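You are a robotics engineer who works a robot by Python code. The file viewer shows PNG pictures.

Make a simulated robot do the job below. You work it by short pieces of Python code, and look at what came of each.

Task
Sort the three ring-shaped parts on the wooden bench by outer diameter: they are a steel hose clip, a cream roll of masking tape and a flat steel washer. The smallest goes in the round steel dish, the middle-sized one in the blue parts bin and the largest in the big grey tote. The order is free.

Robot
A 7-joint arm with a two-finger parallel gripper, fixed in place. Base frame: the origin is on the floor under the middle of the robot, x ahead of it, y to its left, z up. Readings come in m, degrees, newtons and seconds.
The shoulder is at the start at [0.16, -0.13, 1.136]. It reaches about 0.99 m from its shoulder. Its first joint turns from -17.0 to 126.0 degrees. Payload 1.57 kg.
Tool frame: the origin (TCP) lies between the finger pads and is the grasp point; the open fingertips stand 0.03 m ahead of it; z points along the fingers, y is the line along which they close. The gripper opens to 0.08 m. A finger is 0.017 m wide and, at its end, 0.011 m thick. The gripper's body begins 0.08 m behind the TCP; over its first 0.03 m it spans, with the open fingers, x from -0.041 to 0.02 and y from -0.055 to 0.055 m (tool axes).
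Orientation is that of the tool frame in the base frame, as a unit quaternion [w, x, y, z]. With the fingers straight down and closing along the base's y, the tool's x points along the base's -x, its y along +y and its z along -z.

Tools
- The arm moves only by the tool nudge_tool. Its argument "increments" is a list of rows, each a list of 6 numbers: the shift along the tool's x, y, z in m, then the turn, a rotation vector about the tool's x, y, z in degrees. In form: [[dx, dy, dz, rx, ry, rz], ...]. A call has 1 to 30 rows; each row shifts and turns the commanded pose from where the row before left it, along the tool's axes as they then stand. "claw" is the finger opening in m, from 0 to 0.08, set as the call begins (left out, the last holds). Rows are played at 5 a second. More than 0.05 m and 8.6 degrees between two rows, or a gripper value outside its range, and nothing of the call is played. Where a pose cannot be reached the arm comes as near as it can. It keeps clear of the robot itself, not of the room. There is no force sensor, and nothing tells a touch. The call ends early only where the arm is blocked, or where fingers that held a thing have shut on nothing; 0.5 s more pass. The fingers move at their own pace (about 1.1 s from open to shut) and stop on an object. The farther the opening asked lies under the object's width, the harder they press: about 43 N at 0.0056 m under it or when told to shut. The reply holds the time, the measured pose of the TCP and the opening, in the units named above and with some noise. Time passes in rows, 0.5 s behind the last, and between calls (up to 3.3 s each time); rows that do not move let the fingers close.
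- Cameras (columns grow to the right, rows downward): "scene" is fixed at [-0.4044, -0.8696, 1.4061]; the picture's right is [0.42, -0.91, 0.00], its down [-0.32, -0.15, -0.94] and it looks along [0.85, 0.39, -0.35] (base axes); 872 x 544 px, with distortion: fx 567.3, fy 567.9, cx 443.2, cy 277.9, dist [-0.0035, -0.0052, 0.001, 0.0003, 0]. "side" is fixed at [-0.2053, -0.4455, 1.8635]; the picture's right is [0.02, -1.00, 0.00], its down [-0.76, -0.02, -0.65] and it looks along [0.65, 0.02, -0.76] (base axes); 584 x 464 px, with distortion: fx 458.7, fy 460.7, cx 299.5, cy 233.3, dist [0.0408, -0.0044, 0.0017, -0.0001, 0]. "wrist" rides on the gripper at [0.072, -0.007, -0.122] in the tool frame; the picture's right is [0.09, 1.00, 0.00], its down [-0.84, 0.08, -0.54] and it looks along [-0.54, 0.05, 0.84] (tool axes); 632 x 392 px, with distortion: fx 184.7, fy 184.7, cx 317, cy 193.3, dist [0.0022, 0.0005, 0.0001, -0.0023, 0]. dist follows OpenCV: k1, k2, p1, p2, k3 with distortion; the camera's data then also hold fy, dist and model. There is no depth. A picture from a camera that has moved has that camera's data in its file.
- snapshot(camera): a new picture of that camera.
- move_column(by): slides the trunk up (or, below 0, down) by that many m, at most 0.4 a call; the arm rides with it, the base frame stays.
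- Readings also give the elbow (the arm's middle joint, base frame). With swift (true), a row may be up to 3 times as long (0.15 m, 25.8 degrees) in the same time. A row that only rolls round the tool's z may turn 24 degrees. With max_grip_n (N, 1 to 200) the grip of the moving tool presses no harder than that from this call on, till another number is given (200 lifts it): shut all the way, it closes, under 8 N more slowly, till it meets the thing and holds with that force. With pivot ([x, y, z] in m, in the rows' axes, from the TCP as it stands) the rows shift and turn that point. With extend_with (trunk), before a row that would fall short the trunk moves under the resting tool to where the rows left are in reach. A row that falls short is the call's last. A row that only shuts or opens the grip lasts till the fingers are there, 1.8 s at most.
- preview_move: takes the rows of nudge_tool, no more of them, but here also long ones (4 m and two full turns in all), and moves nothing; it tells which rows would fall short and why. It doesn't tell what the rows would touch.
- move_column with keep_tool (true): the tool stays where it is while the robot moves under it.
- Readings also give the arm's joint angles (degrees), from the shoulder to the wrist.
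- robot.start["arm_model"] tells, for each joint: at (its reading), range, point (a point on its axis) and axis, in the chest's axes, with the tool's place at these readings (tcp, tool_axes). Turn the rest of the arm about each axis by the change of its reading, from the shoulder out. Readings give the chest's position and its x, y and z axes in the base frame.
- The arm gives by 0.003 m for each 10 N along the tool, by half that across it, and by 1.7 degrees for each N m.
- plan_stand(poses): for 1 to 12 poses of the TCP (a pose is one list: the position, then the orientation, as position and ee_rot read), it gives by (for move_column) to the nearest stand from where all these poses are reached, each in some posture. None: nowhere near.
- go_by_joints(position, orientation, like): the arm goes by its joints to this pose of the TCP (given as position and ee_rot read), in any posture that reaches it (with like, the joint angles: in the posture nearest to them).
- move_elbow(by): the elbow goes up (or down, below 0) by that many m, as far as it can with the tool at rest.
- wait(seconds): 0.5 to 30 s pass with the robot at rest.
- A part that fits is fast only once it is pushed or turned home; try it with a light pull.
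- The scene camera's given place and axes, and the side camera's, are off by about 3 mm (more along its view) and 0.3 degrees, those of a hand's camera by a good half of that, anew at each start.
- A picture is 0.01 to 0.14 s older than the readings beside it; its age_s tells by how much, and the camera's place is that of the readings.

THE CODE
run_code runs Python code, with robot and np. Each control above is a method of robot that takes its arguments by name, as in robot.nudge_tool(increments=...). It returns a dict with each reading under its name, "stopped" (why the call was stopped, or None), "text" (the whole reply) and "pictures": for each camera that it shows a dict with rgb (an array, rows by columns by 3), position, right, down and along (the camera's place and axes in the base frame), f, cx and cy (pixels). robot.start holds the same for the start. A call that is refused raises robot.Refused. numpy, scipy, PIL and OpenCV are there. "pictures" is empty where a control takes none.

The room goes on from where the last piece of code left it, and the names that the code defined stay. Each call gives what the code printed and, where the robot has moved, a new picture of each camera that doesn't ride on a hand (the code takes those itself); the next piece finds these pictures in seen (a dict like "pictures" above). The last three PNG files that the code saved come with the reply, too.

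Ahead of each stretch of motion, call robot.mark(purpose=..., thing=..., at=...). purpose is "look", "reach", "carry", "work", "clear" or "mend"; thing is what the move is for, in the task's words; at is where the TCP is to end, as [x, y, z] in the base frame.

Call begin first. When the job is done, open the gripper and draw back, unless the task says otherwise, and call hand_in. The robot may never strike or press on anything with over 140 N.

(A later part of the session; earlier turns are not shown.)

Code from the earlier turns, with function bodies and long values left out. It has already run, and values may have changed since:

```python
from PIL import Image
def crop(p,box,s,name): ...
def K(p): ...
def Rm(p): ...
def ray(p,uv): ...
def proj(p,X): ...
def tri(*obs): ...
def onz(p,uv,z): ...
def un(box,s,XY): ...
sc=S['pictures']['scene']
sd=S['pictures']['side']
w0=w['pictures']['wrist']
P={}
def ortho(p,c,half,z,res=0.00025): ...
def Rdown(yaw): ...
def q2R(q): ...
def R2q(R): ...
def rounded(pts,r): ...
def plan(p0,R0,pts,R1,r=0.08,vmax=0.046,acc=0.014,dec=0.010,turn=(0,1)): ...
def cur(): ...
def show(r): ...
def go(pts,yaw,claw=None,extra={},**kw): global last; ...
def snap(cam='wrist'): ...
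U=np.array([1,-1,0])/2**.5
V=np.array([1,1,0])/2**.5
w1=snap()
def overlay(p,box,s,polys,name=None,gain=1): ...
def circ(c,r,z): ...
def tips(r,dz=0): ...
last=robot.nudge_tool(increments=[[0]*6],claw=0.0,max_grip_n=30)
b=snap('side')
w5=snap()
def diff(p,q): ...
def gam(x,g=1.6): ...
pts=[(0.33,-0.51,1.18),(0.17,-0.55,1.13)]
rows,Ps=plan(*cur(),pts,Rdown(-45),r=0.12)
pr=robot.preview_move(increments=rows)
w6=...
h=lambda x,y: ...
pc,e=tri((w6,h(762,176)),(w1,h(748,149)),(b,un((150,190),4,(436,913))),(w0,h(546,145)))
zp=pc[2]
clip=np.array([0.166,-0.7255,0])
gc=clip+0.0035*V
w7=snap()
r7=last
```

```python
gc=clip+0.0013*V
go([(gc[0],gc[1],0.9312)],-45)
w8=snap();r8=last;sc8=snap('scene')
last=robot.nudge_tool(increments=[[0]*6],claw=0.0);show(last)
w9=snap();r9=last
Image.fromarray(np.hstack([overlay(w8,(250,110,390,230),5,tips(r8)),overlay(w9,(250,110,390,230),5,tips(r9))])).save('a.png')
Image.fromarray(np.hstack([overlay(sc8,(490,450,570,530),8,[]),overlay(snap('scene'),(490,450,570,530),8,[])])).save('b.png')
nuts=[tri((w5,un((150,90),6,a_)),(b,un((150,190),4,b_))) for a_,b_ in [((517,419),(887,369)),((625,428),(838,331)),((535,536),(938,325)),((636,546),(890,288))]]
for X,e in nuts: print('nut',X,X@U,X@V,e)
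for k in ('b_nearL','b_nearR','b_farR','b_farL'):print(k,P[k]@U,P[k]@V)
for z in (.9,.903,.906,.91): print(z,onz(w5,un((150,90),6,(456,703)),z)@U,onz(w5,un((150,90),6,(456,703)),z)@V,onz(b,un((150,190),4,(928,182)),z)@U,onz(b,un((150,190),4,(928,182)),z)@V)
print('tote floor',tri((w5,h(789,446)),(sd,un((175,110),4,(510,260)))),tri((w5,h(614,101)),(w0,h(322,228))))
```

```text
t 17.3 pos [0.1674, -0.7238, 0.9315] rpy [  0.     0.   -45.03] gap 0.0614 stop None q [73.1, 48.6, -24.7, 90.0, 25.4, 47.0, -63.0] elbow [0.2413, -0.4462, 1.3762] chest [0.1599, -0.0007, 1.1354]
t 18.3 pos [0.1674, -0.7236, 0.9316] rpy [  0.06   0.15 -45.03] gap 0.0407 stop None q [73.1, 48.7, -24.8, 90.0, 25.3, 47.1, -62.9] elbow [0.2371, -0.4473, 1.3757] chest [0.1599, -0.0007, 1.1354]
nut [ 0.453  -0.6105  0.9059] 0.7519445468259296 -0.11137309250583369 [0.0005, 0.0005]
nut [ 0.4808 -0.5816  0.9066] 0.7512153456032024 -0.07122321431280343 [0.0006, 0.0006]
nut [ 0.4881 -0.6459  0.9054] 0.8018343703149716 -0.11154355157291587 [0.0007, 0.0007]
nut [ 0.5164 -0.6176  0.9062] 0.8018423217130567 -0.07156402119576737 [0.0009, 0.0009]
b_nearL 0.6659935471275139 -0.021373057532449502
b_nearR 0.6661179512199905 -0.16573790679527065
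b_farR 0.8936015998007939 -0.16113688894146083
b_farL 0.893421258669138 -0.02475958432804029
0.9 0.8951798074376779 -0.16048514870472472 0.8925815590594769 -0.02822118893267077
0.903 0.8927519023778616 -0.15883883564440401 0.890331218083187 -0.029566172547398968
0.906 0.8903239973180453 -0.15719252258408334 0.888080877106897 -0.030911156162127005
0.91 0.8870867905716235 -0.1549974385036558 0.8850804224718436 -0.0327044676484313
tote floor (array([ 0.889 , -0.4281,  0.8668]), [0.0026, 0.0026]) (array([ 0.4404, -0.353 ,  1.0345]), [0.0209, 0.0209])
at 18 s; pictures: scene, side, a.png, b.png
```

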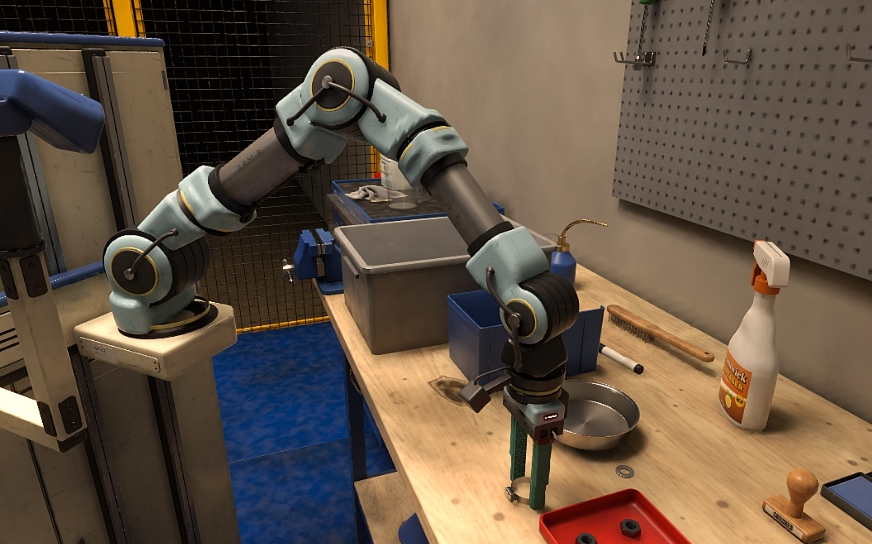

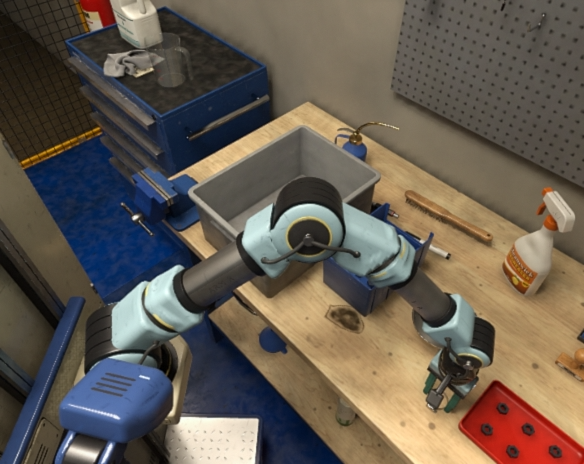

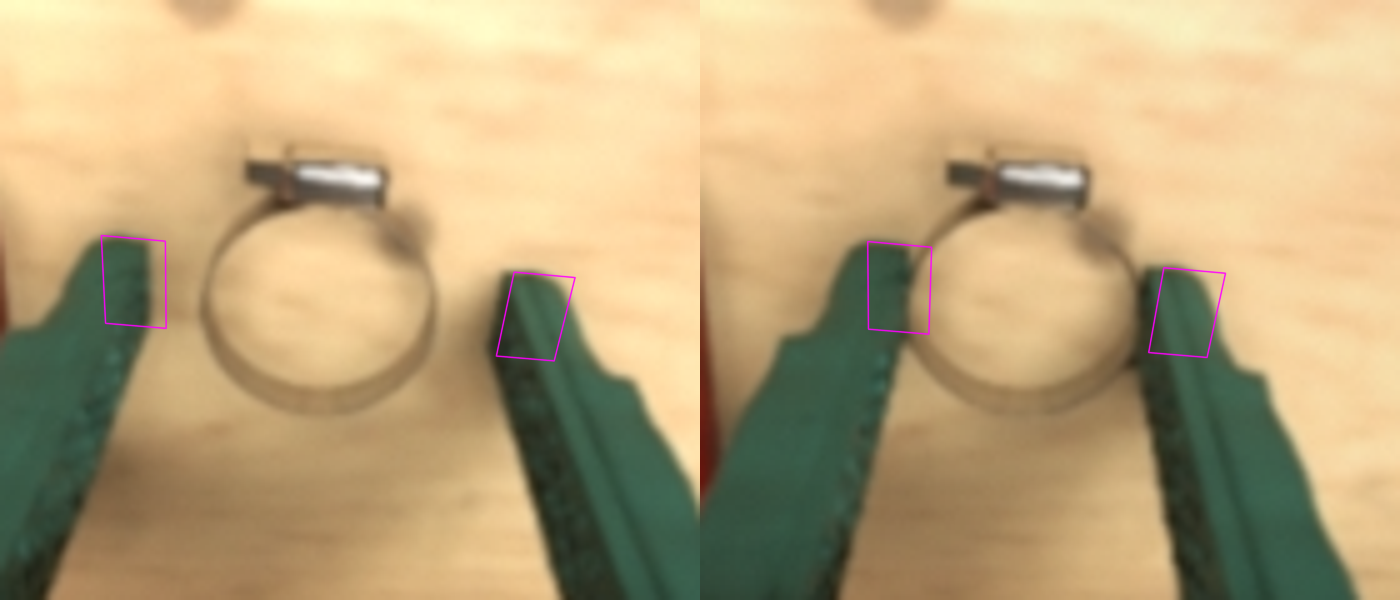

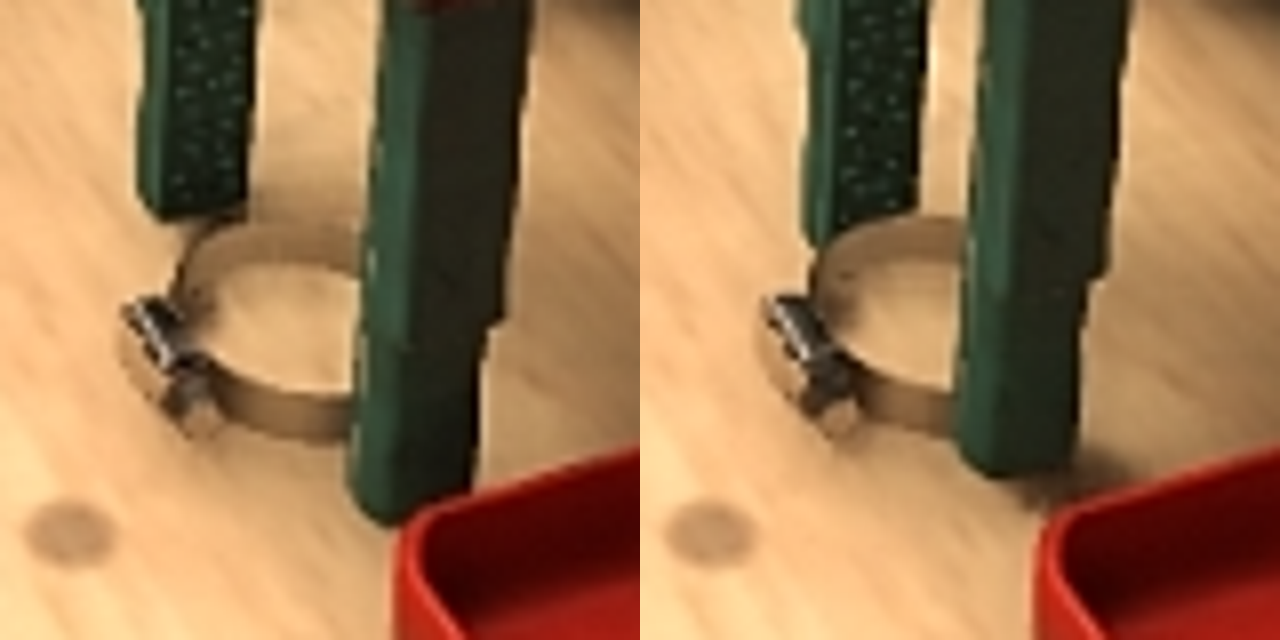

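```python
bt=0.856*U-0.091*V;print(bt)
p0=cur()[0]
pts=[(p0[0],p0[1],1.06),(bt[0],bt[1],1.125),(bt[0],bt[1],0.936)]
kw=dict(r=[0.09,0.08],vmax=0.04,acc=0.009,dec=0.006)
rows,Ps=plan(*cur(),pts,Rdown(-45),**kw);print(len(rows));print(np.c_[Ps@U,Ps@V,Ps[:,2]])
pr=robot.preview_move(increments=rows);print(pr['text'])
if pr['text'].startswith('every'):
    robot.mark(purpose='carry',thing='steel hose clip',at=[float(bt[0]),float(bt[1]),0.936])
    go(pts,-45,**kw)
    w10=snap();r10=last
    overlay(w10,(190,50,450,270),5,[],'a.png',1.3)
```

```text
[ 0.5409 -0.6696  0.    ]
22
[[ 0.63   -0.3933  0.9316]
 [ 0.63   -0.3933  0.9365]
 [ 0.63   -0.3933  0.9499]
 [ 0.6301 -0.3933  0.9717]
 [ 0.632  -0.3907  1.0016]
 [ 0.6408 -0.3788  1.036 ]
 [ 0.6581 -0.3558  1.0613]
 [ 0.6798 -0.3267  1.0742]
 [ 0.7027 -0.2961  1.0809]
 [ 0.7255 -0.2656  1.0875]
 [ 0.7484 -0.235   1.094 ]
 [ 0.7712 -0.2044  1.1006]
 [ 0.794  -0.1739  1.1072]
 [ 0.8169 -0.1433  1.1131]
 [ 0.8395 -0.1131  1.1068]
 [ 0.8534 -0.0945  1.0772]
 [ 0.856  -0.091   1.0406]
 [ 0.856  -0.091   1.0091]
 [ 0.856  -0.091   0.9833]
 [ 0.856  -0.091   0.963 ]
 [ 0.856  -0.091   0.9484]
 [ 0.856  -0.091   0.9394]
 [ 0.856  -0.091   0.936 ]]
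every row is in reach
t 23.1 pos [0.5412, -0.6686, 0.9352] rpy [ -0.06  -0.15 -45.03] gap 0.0407 stop None q [41.7, 55.9, -23.7, 72.9, 23.7, 55.7, -24.3] elbow [0.4143, -0.3773, 1.3328] chest [0.1601, -0.0005, 1.1356]
at 23 s; pictures: scene, side, a.png
```

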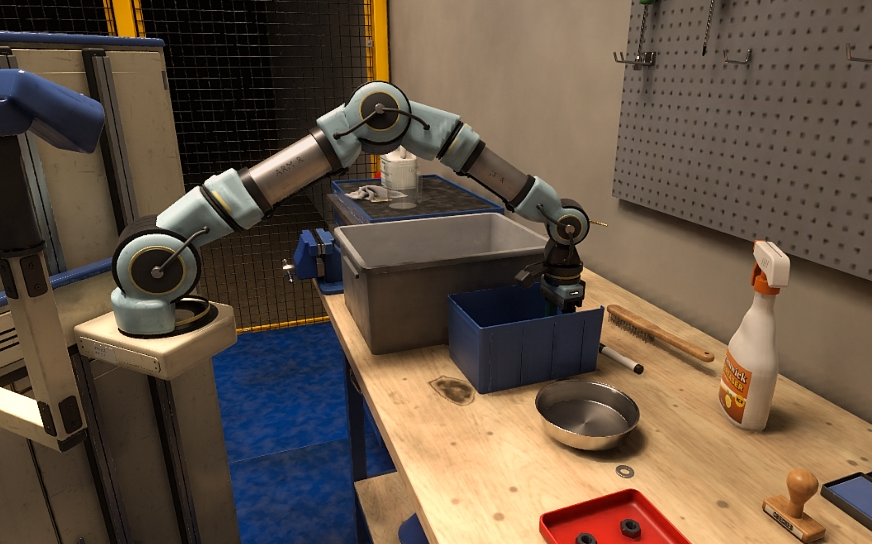

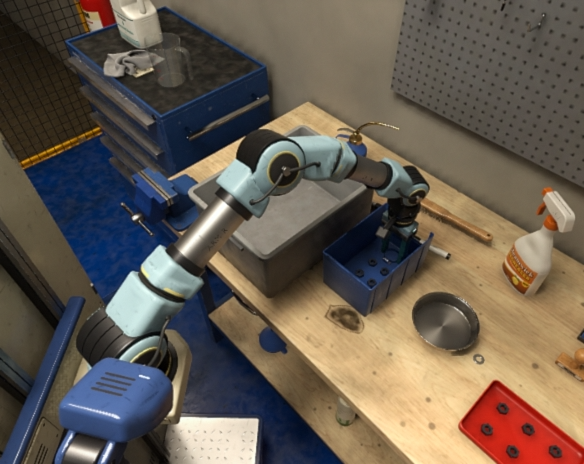

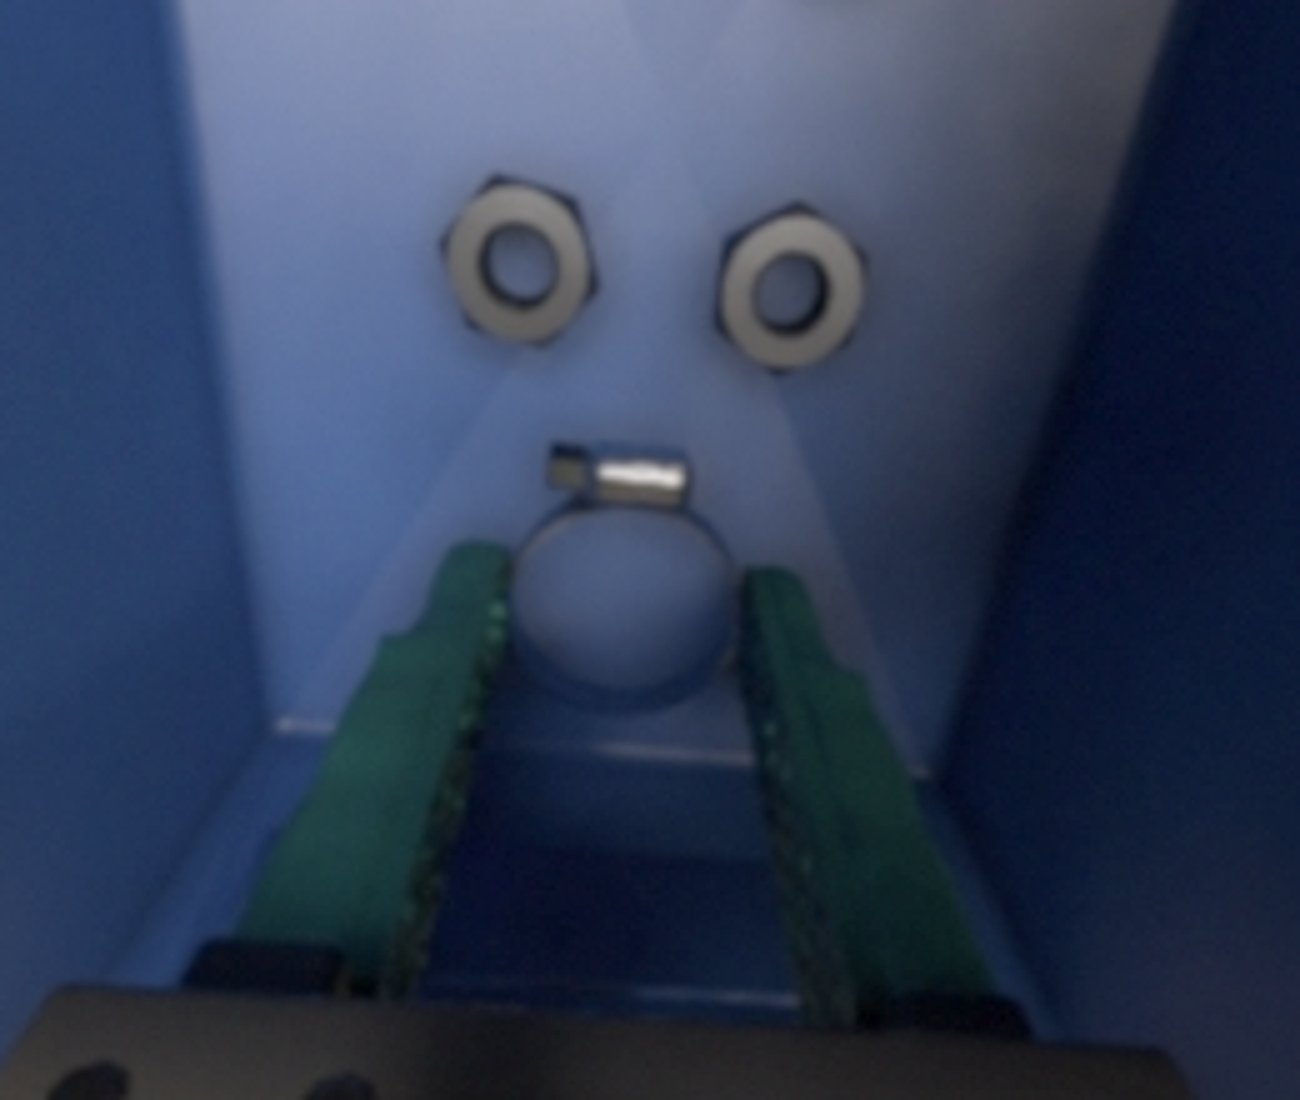

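```python
from scipy.optimize import least_squares
rimA=[un((380,360),4,q) for q in [(620,170),(680,95),(790,78),(900,98),(1000,155),(1040,222),(1000,283),(870,308),(760,292),(665,240)]]
rimB=[un((310,270),5,q) for q in [(511,220),(550,140),(650,109),(760,146),(830,225),(848,300),(810,372),(710,404),(600,370),(535,300)]]
def res(x): return [np.linalg.norm(onz(p,uv,x[2])[:2]-x[:2])-x[3] for p,l in ((sc,rimA),(sd,rimB)) for uv in l]
dish=least_squares(res,[.33,-.76,.94,.075]).x;print('dish',dish,np.std(res(dish)))
wa=np.array([0.2585,-0.8317,0]);print(np.linalg.norm(wa[:2]-dish[:2]),(wa[:2]-dish[:2]))
p0=cur()[0]
gw=wa+0.002*U
pts=[(p0[0],p0[1],1.125),(gw[0],gw[1],1.085),(gw[0],gw[1],0.96)]
kw=dict(r=[0.07,0.07],turn=(0.25,0.85),dec=0.008)
rows,Ps=plan(*cur(),pts,Rdown(-135),**kw);print(len(rows));print(np.c_[Ps@U,Ps@V,Ps[:,2]])
pr=robot.preview_move(increments=rows+[[0,0,.031,0,0,0]]);print(pr['text'])
if pr['text'].startswith('every') and np.linalg.norm(wa[:2]-dish[:2])-dish[3]>0.016:
    robot.mark(purpose='clear',thing='steel hose clip',at=[float(x) for x in p0])
    last=robot.nudge_tool(increments=[[0]*6],claw=0.051);show(last)
    robot.mark(purpose='reach',thing='flat steel washer',at=[float(gw[0]),float(gw[1]),0.93])
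    go(pts,-135,**kw)
    w11=snap();r11=last
    overlay(w11,(230,90,400,230),7,tips(r11)+[circ(wa,.012,.901)],'a.png')
    Image.fromarray(w11['rgb']).resize((1264,784),Image.BICUBIC).save('b.png')
```

```text
dish [ 0.331  -0.7627  0.9409  0.0744] 0.0008539940583965121
0.10004089953035906 [-0.0725 -0.069 ]
22
[[ 0.8555 -0.0901  0.9352]
 [ 0.8555 -0.0901  0.9429]
 [ 0.8555 -0.0901  0.9642]
 [ 0.8555 -0.0901  0.9992]
 [ 0.8555 -0.0901  1.0441]
 [ 0.854  -0.0957  1.0888]
 [ 0.8455 -0.1282  1.1159]
 [ 0.8371 -0.1603  1.1161]
 [ 0.8305 -0.1852  1.1129]
 [ 0.8248 -0.2072  1.1101]
 [ 0.8194 -0.2278  1.1075]
 [ 0.8142 -0.2478  1.105 ]
 [ 0.8089 -0.2677  1.1025]
 [ 0.8035 -0.2883  1.0999]
 [ 0.7978 -0.3101  1.0971]
 [ 0.7914 -0.3347  1.094 ]
 [ 0.7834 -0.3652  1.0865]
 [ 0.7754 -0.3957  1.0591]
 [ 0.773  -0.4049  1.0249]
 [ 0.7729 -0.4053  0.997 ]
 [ 0.7729 -0.4053  0.9769]
 [ 0.7729 -0.4053  0.9646]
 [ 0.7729 -0.4053  0.96  ]]
every row is in reach
t 23.7 pos [0.5414, -0.6661, 0.9349] rpy [ -0.06  -0.15 -45.03] gap 0.0507 stop None q [41.6, 56.0, -23.7, 73.0, 23.7, 55.6, -24.3] elbow [0.4143, -0.3773, 1.3328] chest [0.1602, -0.0006, 1.1355]
t 28.7 pos [0.2578, -0.8361, 0.9609] rpy [  -0.26   -0.02 -134.72] gap 0.0507 stop None q [66.0, 66.5, -41.2, 53.2, 39.4, 71.8, 35.0] elbow [0.2905, -0.489, 1.2704] chest [0.1597, -0.0011, 1.1363]
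at 29 s; pictures: scene, side, a.png, b.png
```

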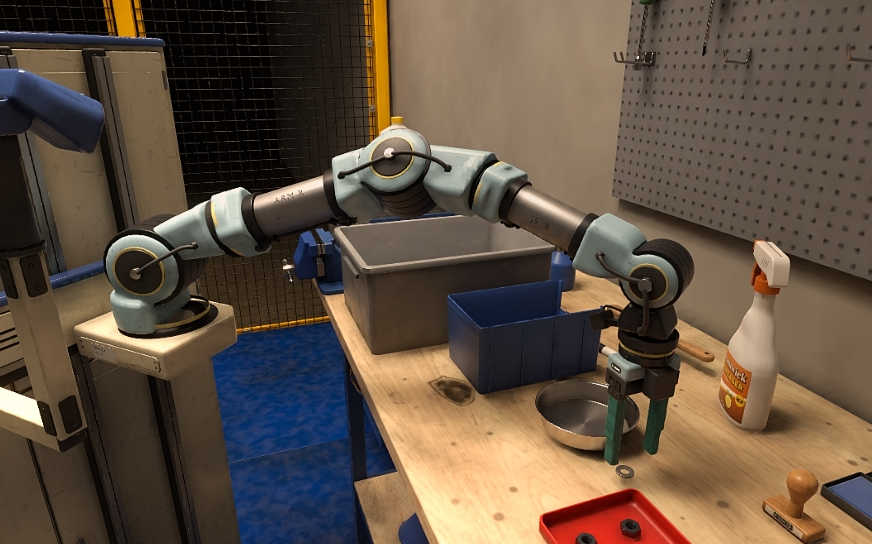

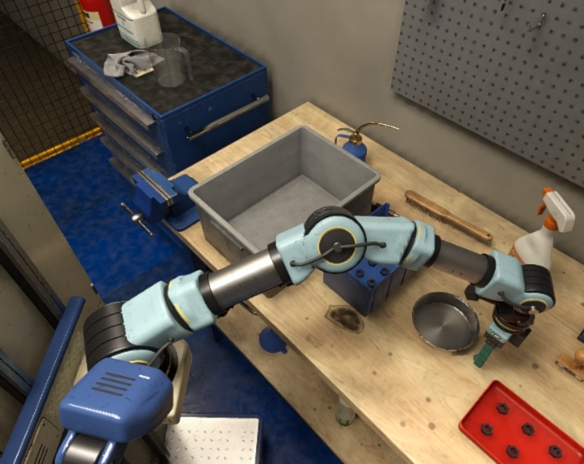

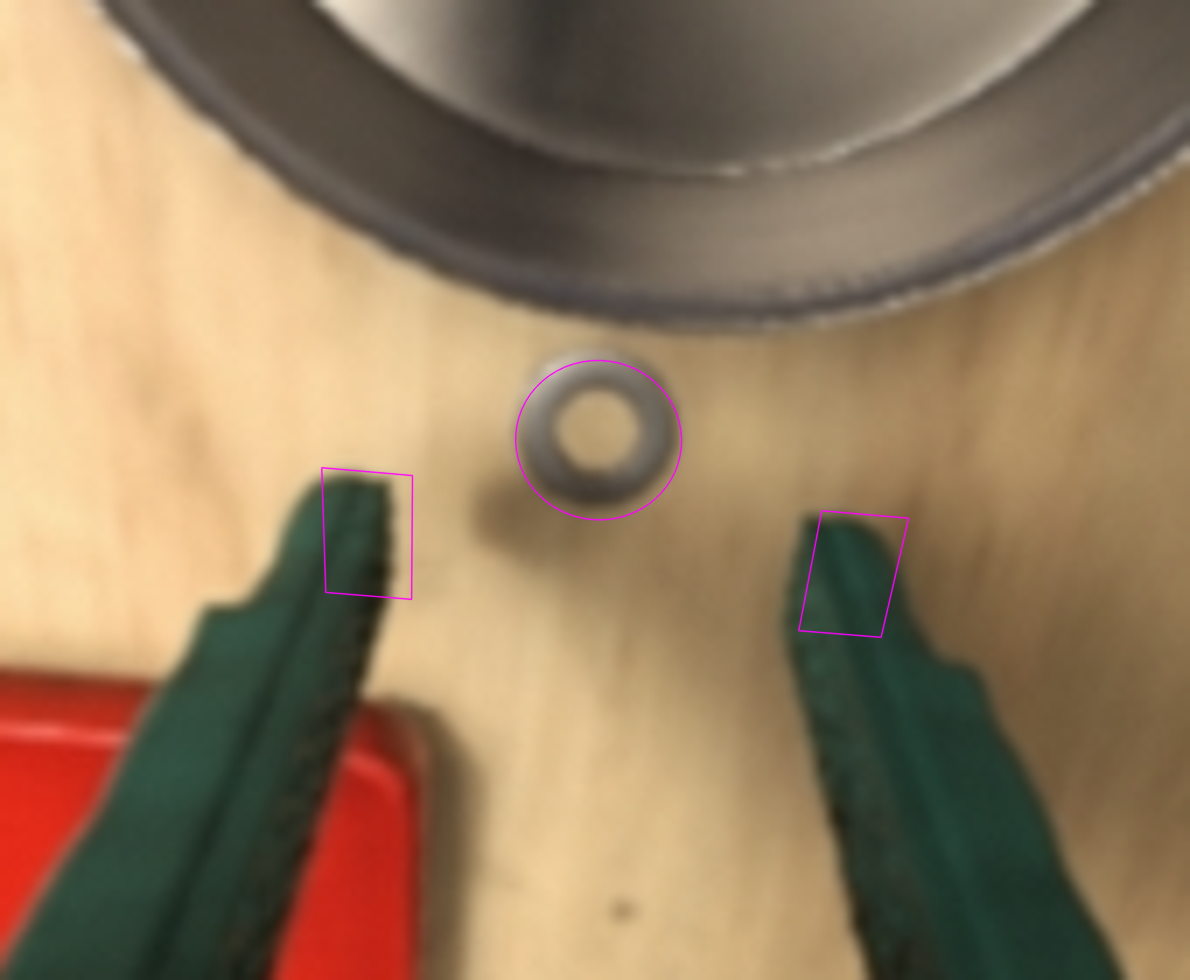

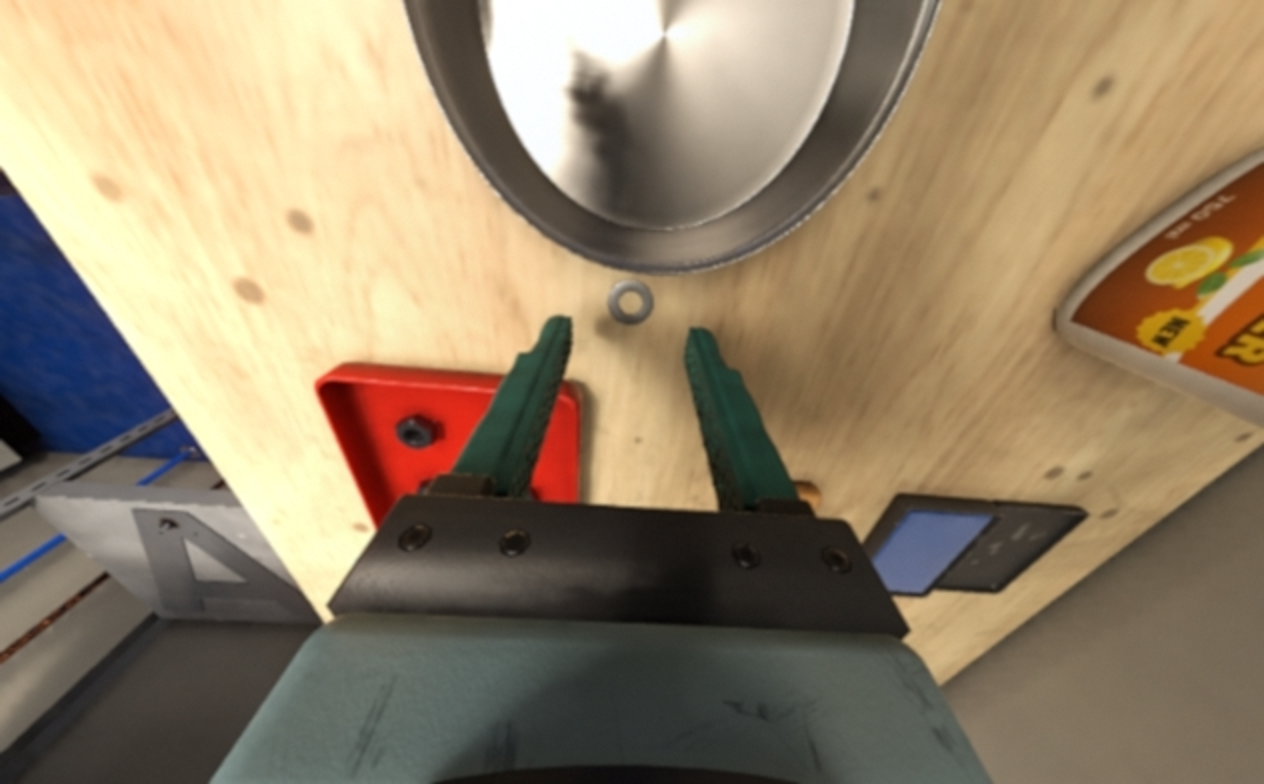

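```python
bx=(230,90)
p=np.array(r11['position']);R=q2R(r11['ee_rot'])
Xw=onz(w11,un(bx,7,(597,429)),0.901)
cam=np.array(w11['position']);print('cam in tool',R.inv().apply(cam-p))
zt=cam[2]-0.1215-0.03
F=np.mean([onz(w11,un(bx,7,q),zt) for q in [(391,478),(391,600),(805,516),(783,632)]],0)
print('washer',Xw,'finger mid',F,'diff',Xw-F)
# bench height from knots
for n,a_,b_,c_ in [('k2',(474,627),(608,779),(248,291)),('k3',(301,566),(465,769),(107,187)),('k4',(1181,183),(853,75),(1102,87)),('wa',(979,446),(843,446),(630.5,302.5)),('dish',(822,255),(664,279),(665,34))]:
    print(n,tri((sc,un((380,360),4,a_)),(sd,un((310,270),5,b_)),(w11,h(*c_))))
sc11=snap('scene')
overlay(sc11,(590,410,680,490),12,tips(r11)+[circ(wa,.012,.9015),circ(wa,.012,.899)],'a.png',1.3)
overlay(snap('side'),(330,210,450,310),8,[],'b.png',1.4)
```

```text
cam in tool [ 0.0702 -0.0066 -0.1197]
washer [ 0.2597 -0.83    0.901 ] finger mid [ 0.2551 -0.8355  0.9291] diff [ 0.0046  0.0054 -0.0281]
k2 (array([ 0.1143, -0.7049,  0.8978]), [0.0008, 0.0008, 0.0002])
k3 (array([ 0.1164, -0.6474,  0.8975]), [0.0007, 0.0007, 0.0003])
k4 (array([ 0.4563, -0.8822,  0.8984]), [0.0014, 0.0006, 0.002])
wa (array([ 0.2592, -0.8314,  0.8999]), [0.001, 0.0007, 0.0008])
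dish (array([ 0.332 , -0.7638,  0.9107]), [0.0009, 0.0007, 0.001])
at 29 s; pictures: a.png, b.png
```

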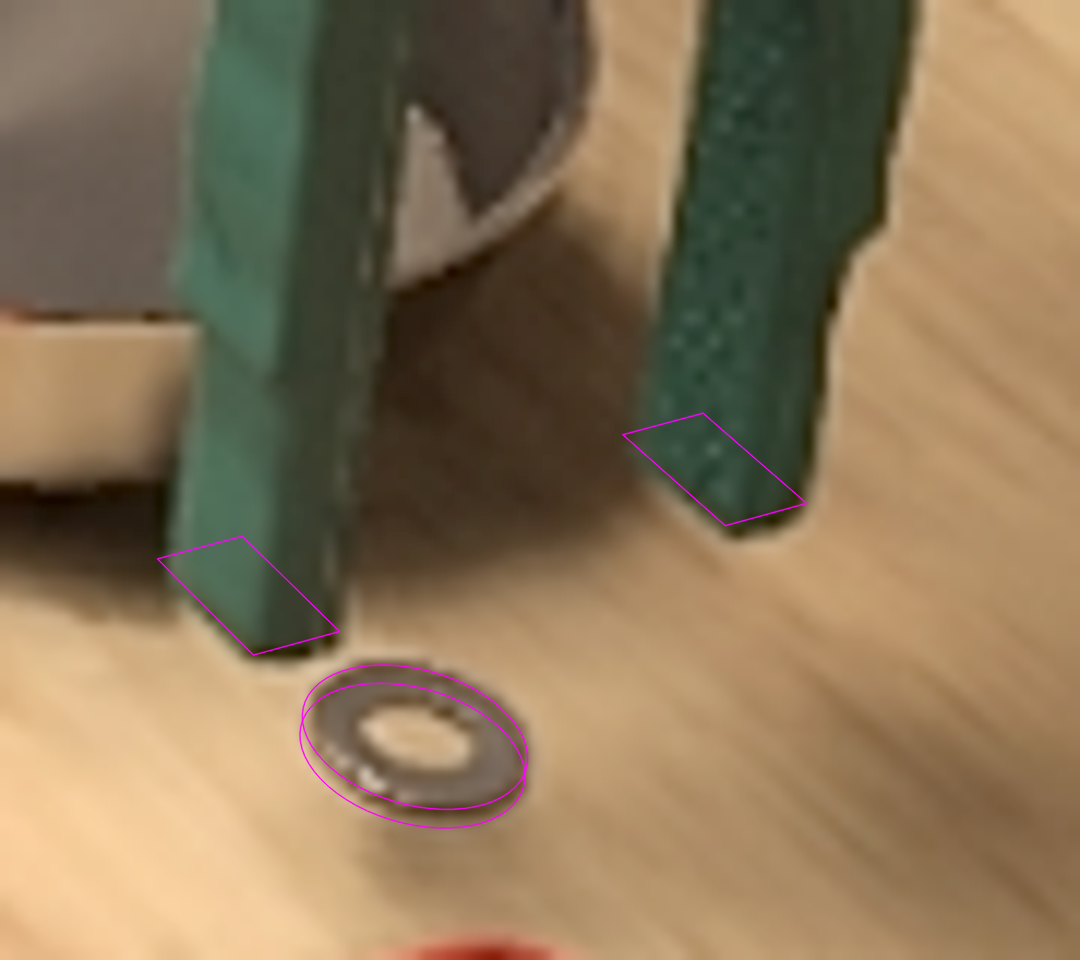

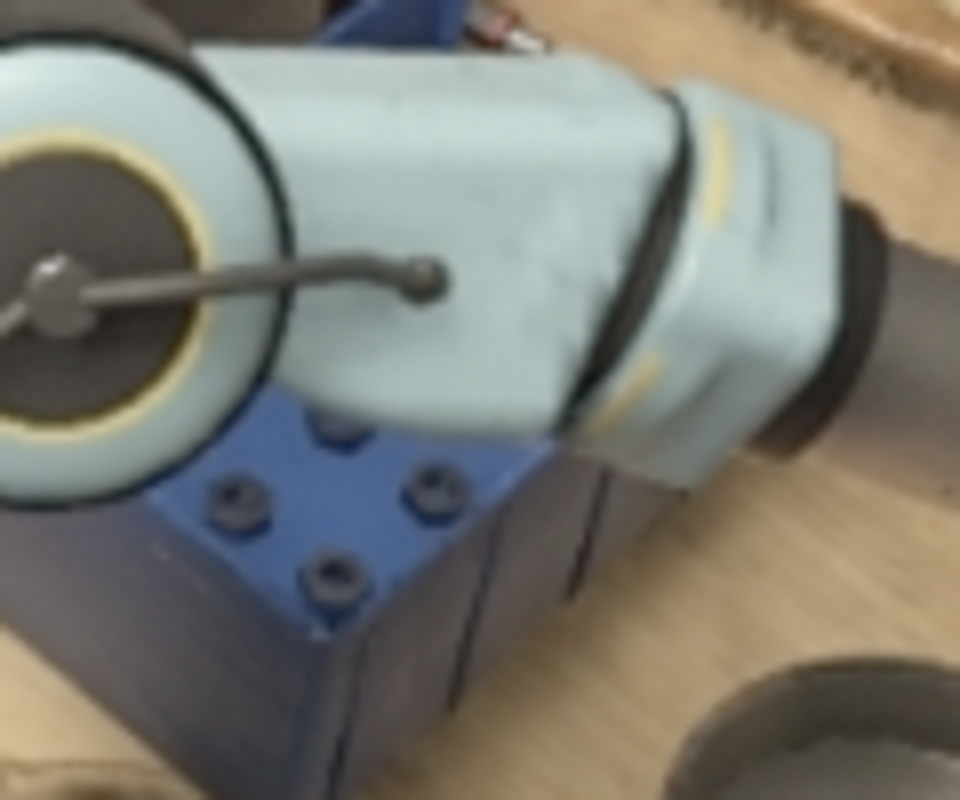

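```python
p0=cur()[0]
d=np.array([0.004,0.0047,0])
go([p0+d+[0,0,-0.018],p0+d+[0,0,-0.0332]],-135,claw=0.036,r=0.012,acc=0.006,dec=0.004)
w12=snap();r12=last;sc12=snap('scene')
Image.fromarray(np.hstack([overlay(w12,(275,130,355,210),8,[]),overlay(sc12,(590,415,670,495),8,[],None,1.3)])).save('a.png')
print(w12['position'],w11['position'])
```

```text
t 30.1 pos [0.2625, -0.8325, 0.9307] rpy [   0.21   -0.09 -135.33] gap 0.0358 stop None q [65.1, 67.7, -40.1, 56.0, 40.2, 67.8, 34.8] elbow [0.3019, -0.4923, 1.2621] chest [0.1596, -0.001, 1.1364]
[ 0.3088 -0.7768  1.0498] [ 0.3029 -0.7819  1.0806]
at 30 s; pictures: scene, side, a.png
```

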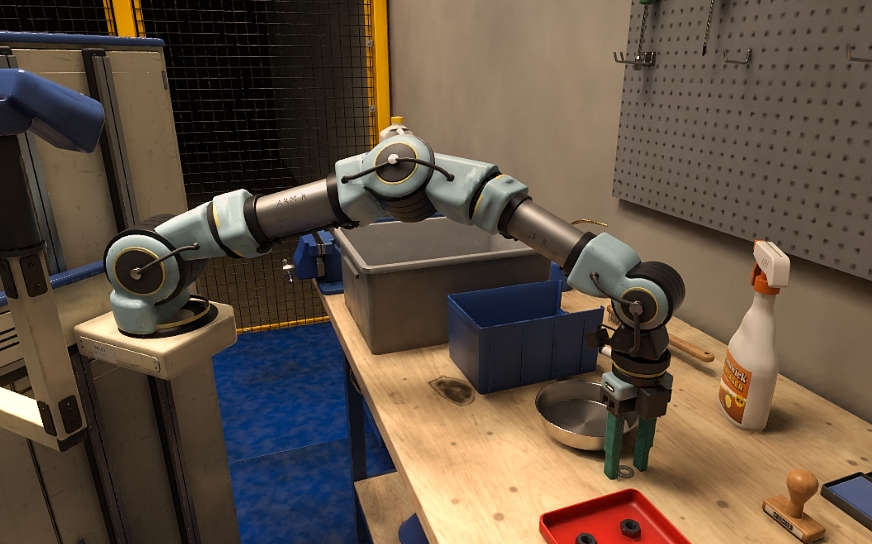

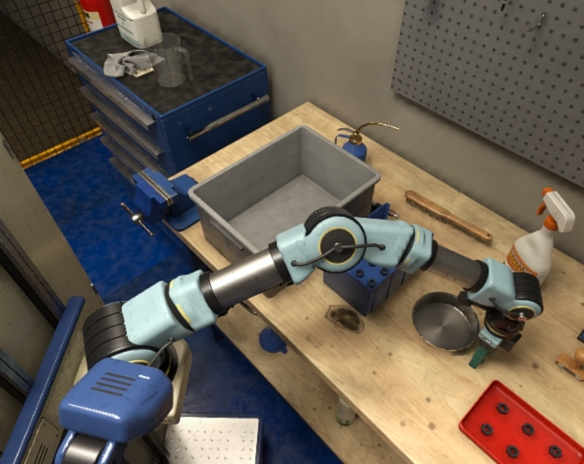

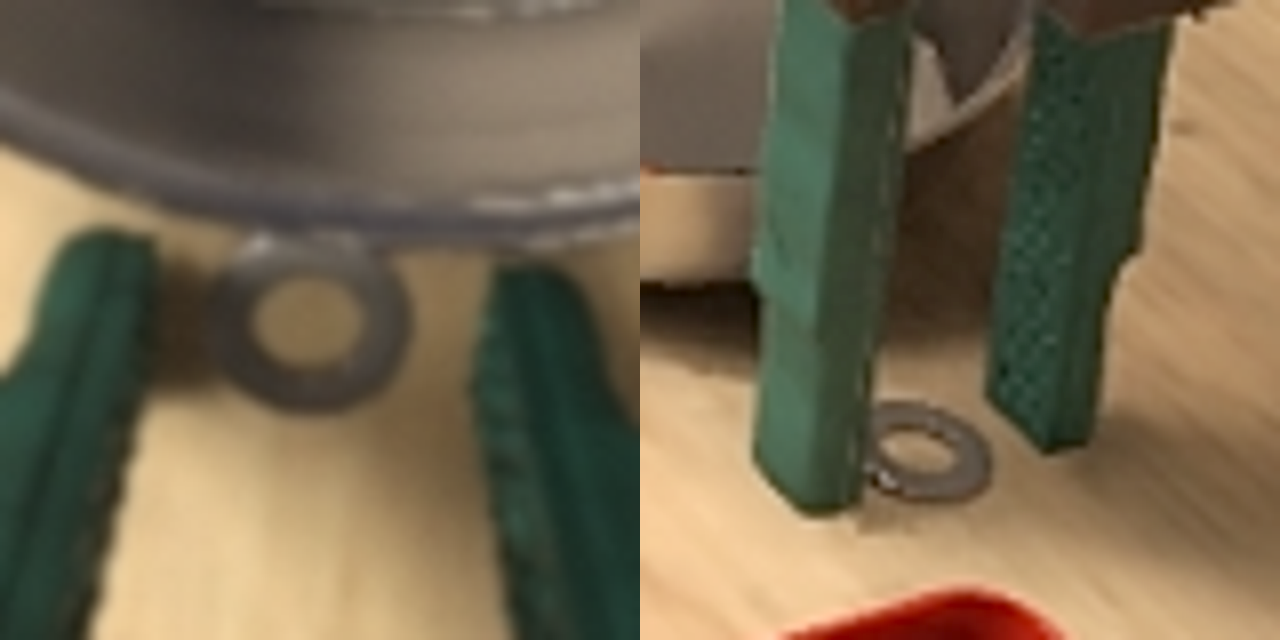

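```python
last=robot.nudge_tool(increments=[[0]*6],claw=0.0,max_grip_n=18);show(last)
w13=snap();sc13=snap('scene')
Image.fromarray(np.hstack([overlay(w13,(275,130,355,210),8,[]),overlay(sc13,(590,415,670,495),8,[],None,1.3)])).save('a.png')
if 0.02<last['finger_gap']<0.026:
    p0=cur()[0]
    robot.mark(purpose='carry',thing='flat steel washer',at=[0.333,-0.765,0.936])
    go([(p0[0],p0[1],1.012),(0.333,-0.765,1.012),(0.333,-0.765,0.958)],-135,r=0.04,vmax=0.025,acc=0.005,dec=0.005)
    w14=snap();r14=last;sc14=snap('scene')
    Image.fromarray(np.hstack([overlay(w14,(235,80,395,240),4,[]),overlay(sc14,(525,340,653,468),5,[],None,1.3)])).save('b.png')
```

```text
t 31.4 pos [0.2622, -0.8323, 0.9306] rpy [   0.      0.   -134.97] gap 0.023 stop None q [65.2, 67.8, -40.1, 55.8, 40.0, 68.1, 34.9] elbow [0.2983, -0.4906, 1.2583] chest [0.1596, -0.0009, 1.1363]
t 34.3 pos [0.3329, -0.7646, 0.9561] rpy [  -0.11    0.04 -134.97] gap 0.023 stop None q [53.1, 58.9, -41.1, 72.6, 39.3, 62.5, 37.0] elbow [0.3543, -0.4336, 1.3157] chest [0.1612, -0.0015, 1.135]
at 34 s; pictures: scene, side, a.png, b.png
```

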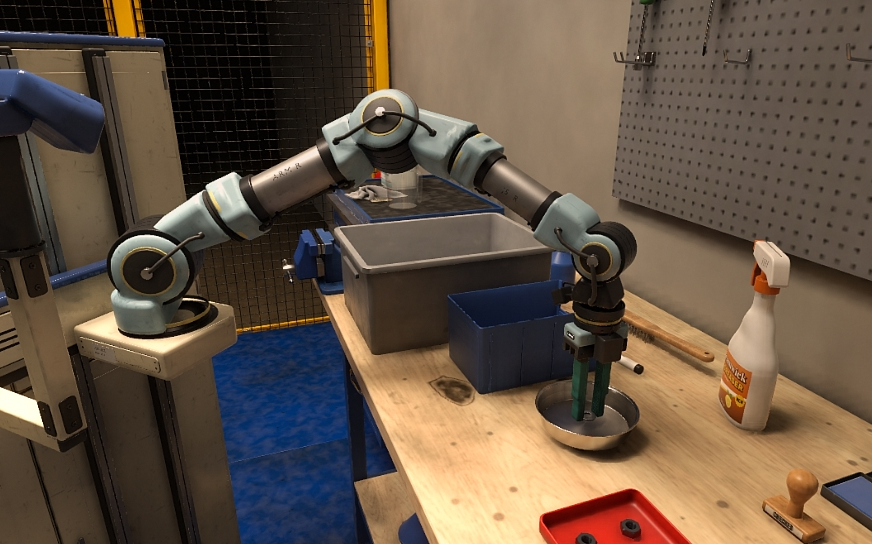

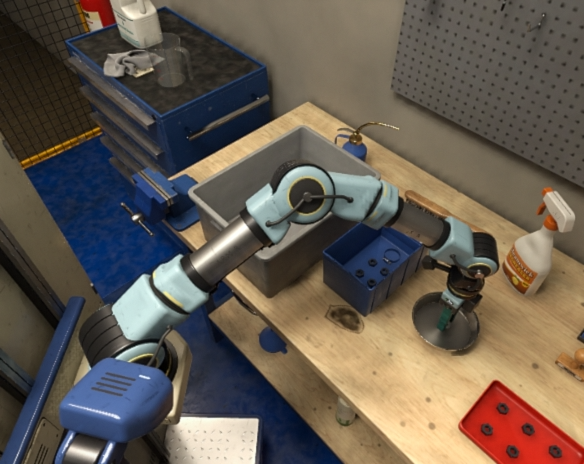

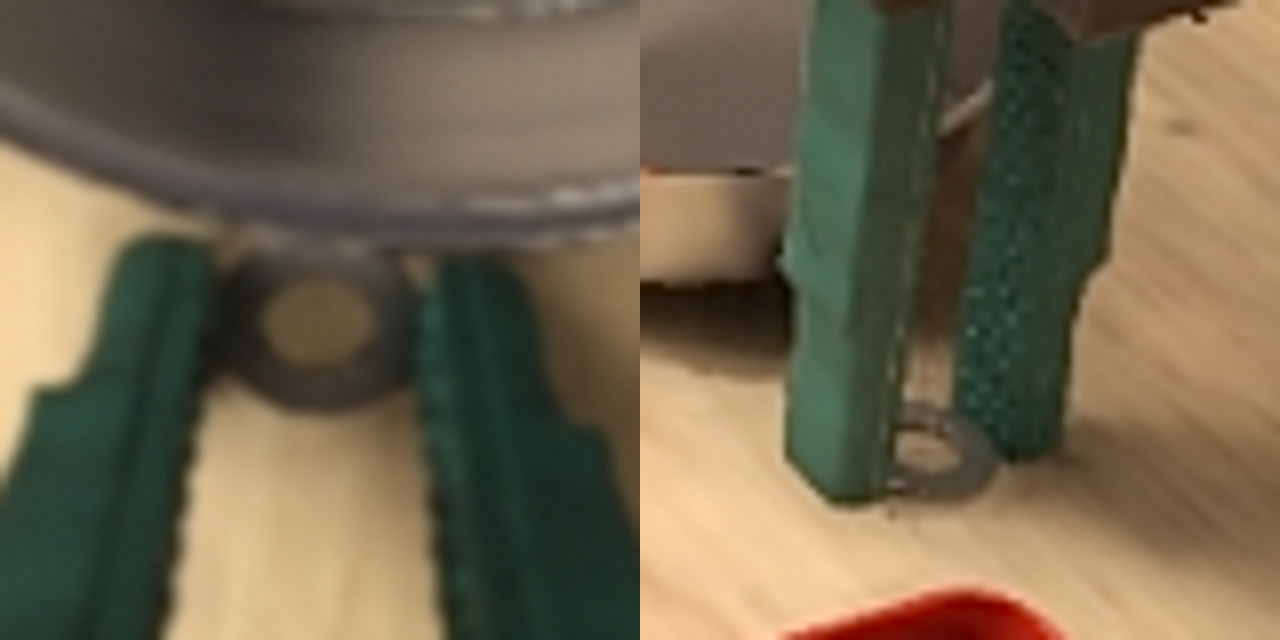

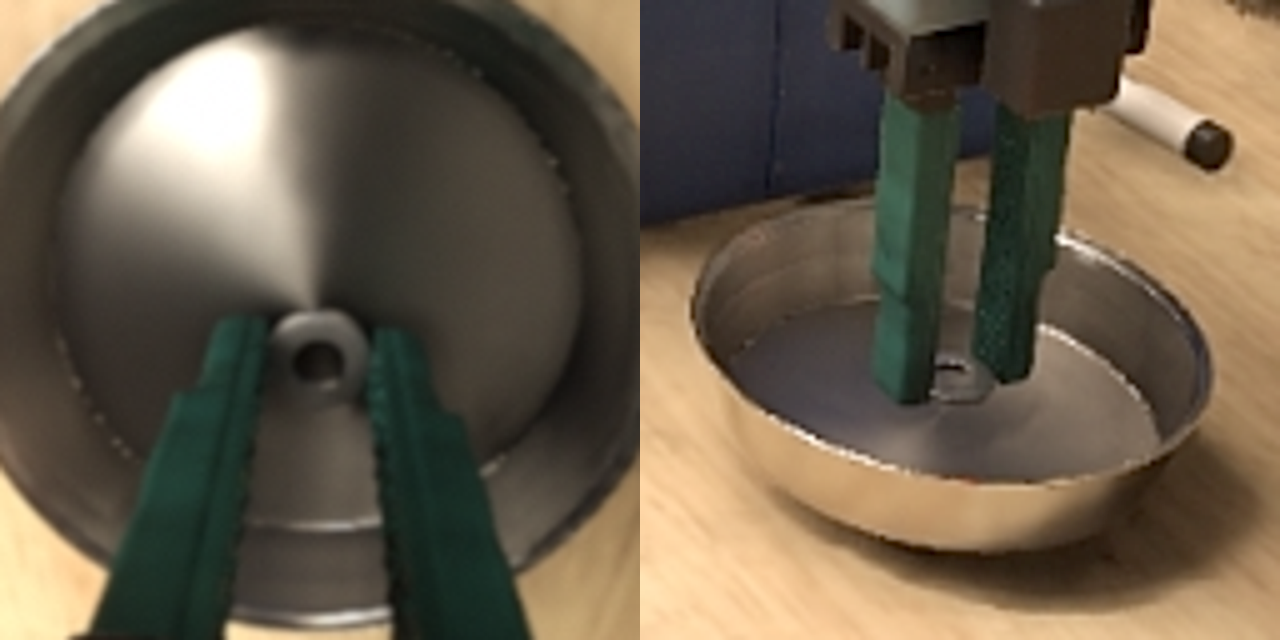

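```python
p0=cur()[0]
go([p0+[0,0,-0.013]],-135,acc=0.005,dec=0.004)
robot.mark(purpose='clear',thing='flat steel washer',at=[0.333,-0.765,0.943])
last=robot.nudge_tool(increments=[[0]*6],claw=0.046,max_grip_n=200);show(last)
w15=snap();sc15=snap('scene')
Image.fromarray(np.hstack([overlay(w15,(235,80,395,240),4,[]),overlay(sc15,(525,340,653,468),5,[],None,1.3)])).save('a.png')
overlay(sc15,(0,0,420,544),2,[],'b.png',1.6)
overlay(snap('side'),(0,200,300,464),4,[],'c.png',1.5)
```

```text
t 35.3 pos [0.3336, -0.7647, 0.9432] rpy [   0.42   -0.17 -135.33] gap 0.0229 stop None q [53.2, 59.5, -40.5, 73.2, 39.9, 60.9, 36.6] elbow [0.3549, -0.4364, 1.3162] chest [0.1611, -0.0014, 1.1352]
t 36.1 pos [0.334, -0.765, 0.9432] rpy [   0.12   -0.3  -135.18] gap 0.0455 stop None q [53.2, 59.6, -40.6, 73.0, 39.8, 61.1, 36.8] elbow [0.3546, -0.4338, 1.3134] chest [0.1611, -0.0014, 1.1351]
at 36 s; pictures: scene, side, a.png, b.png, c.png
```

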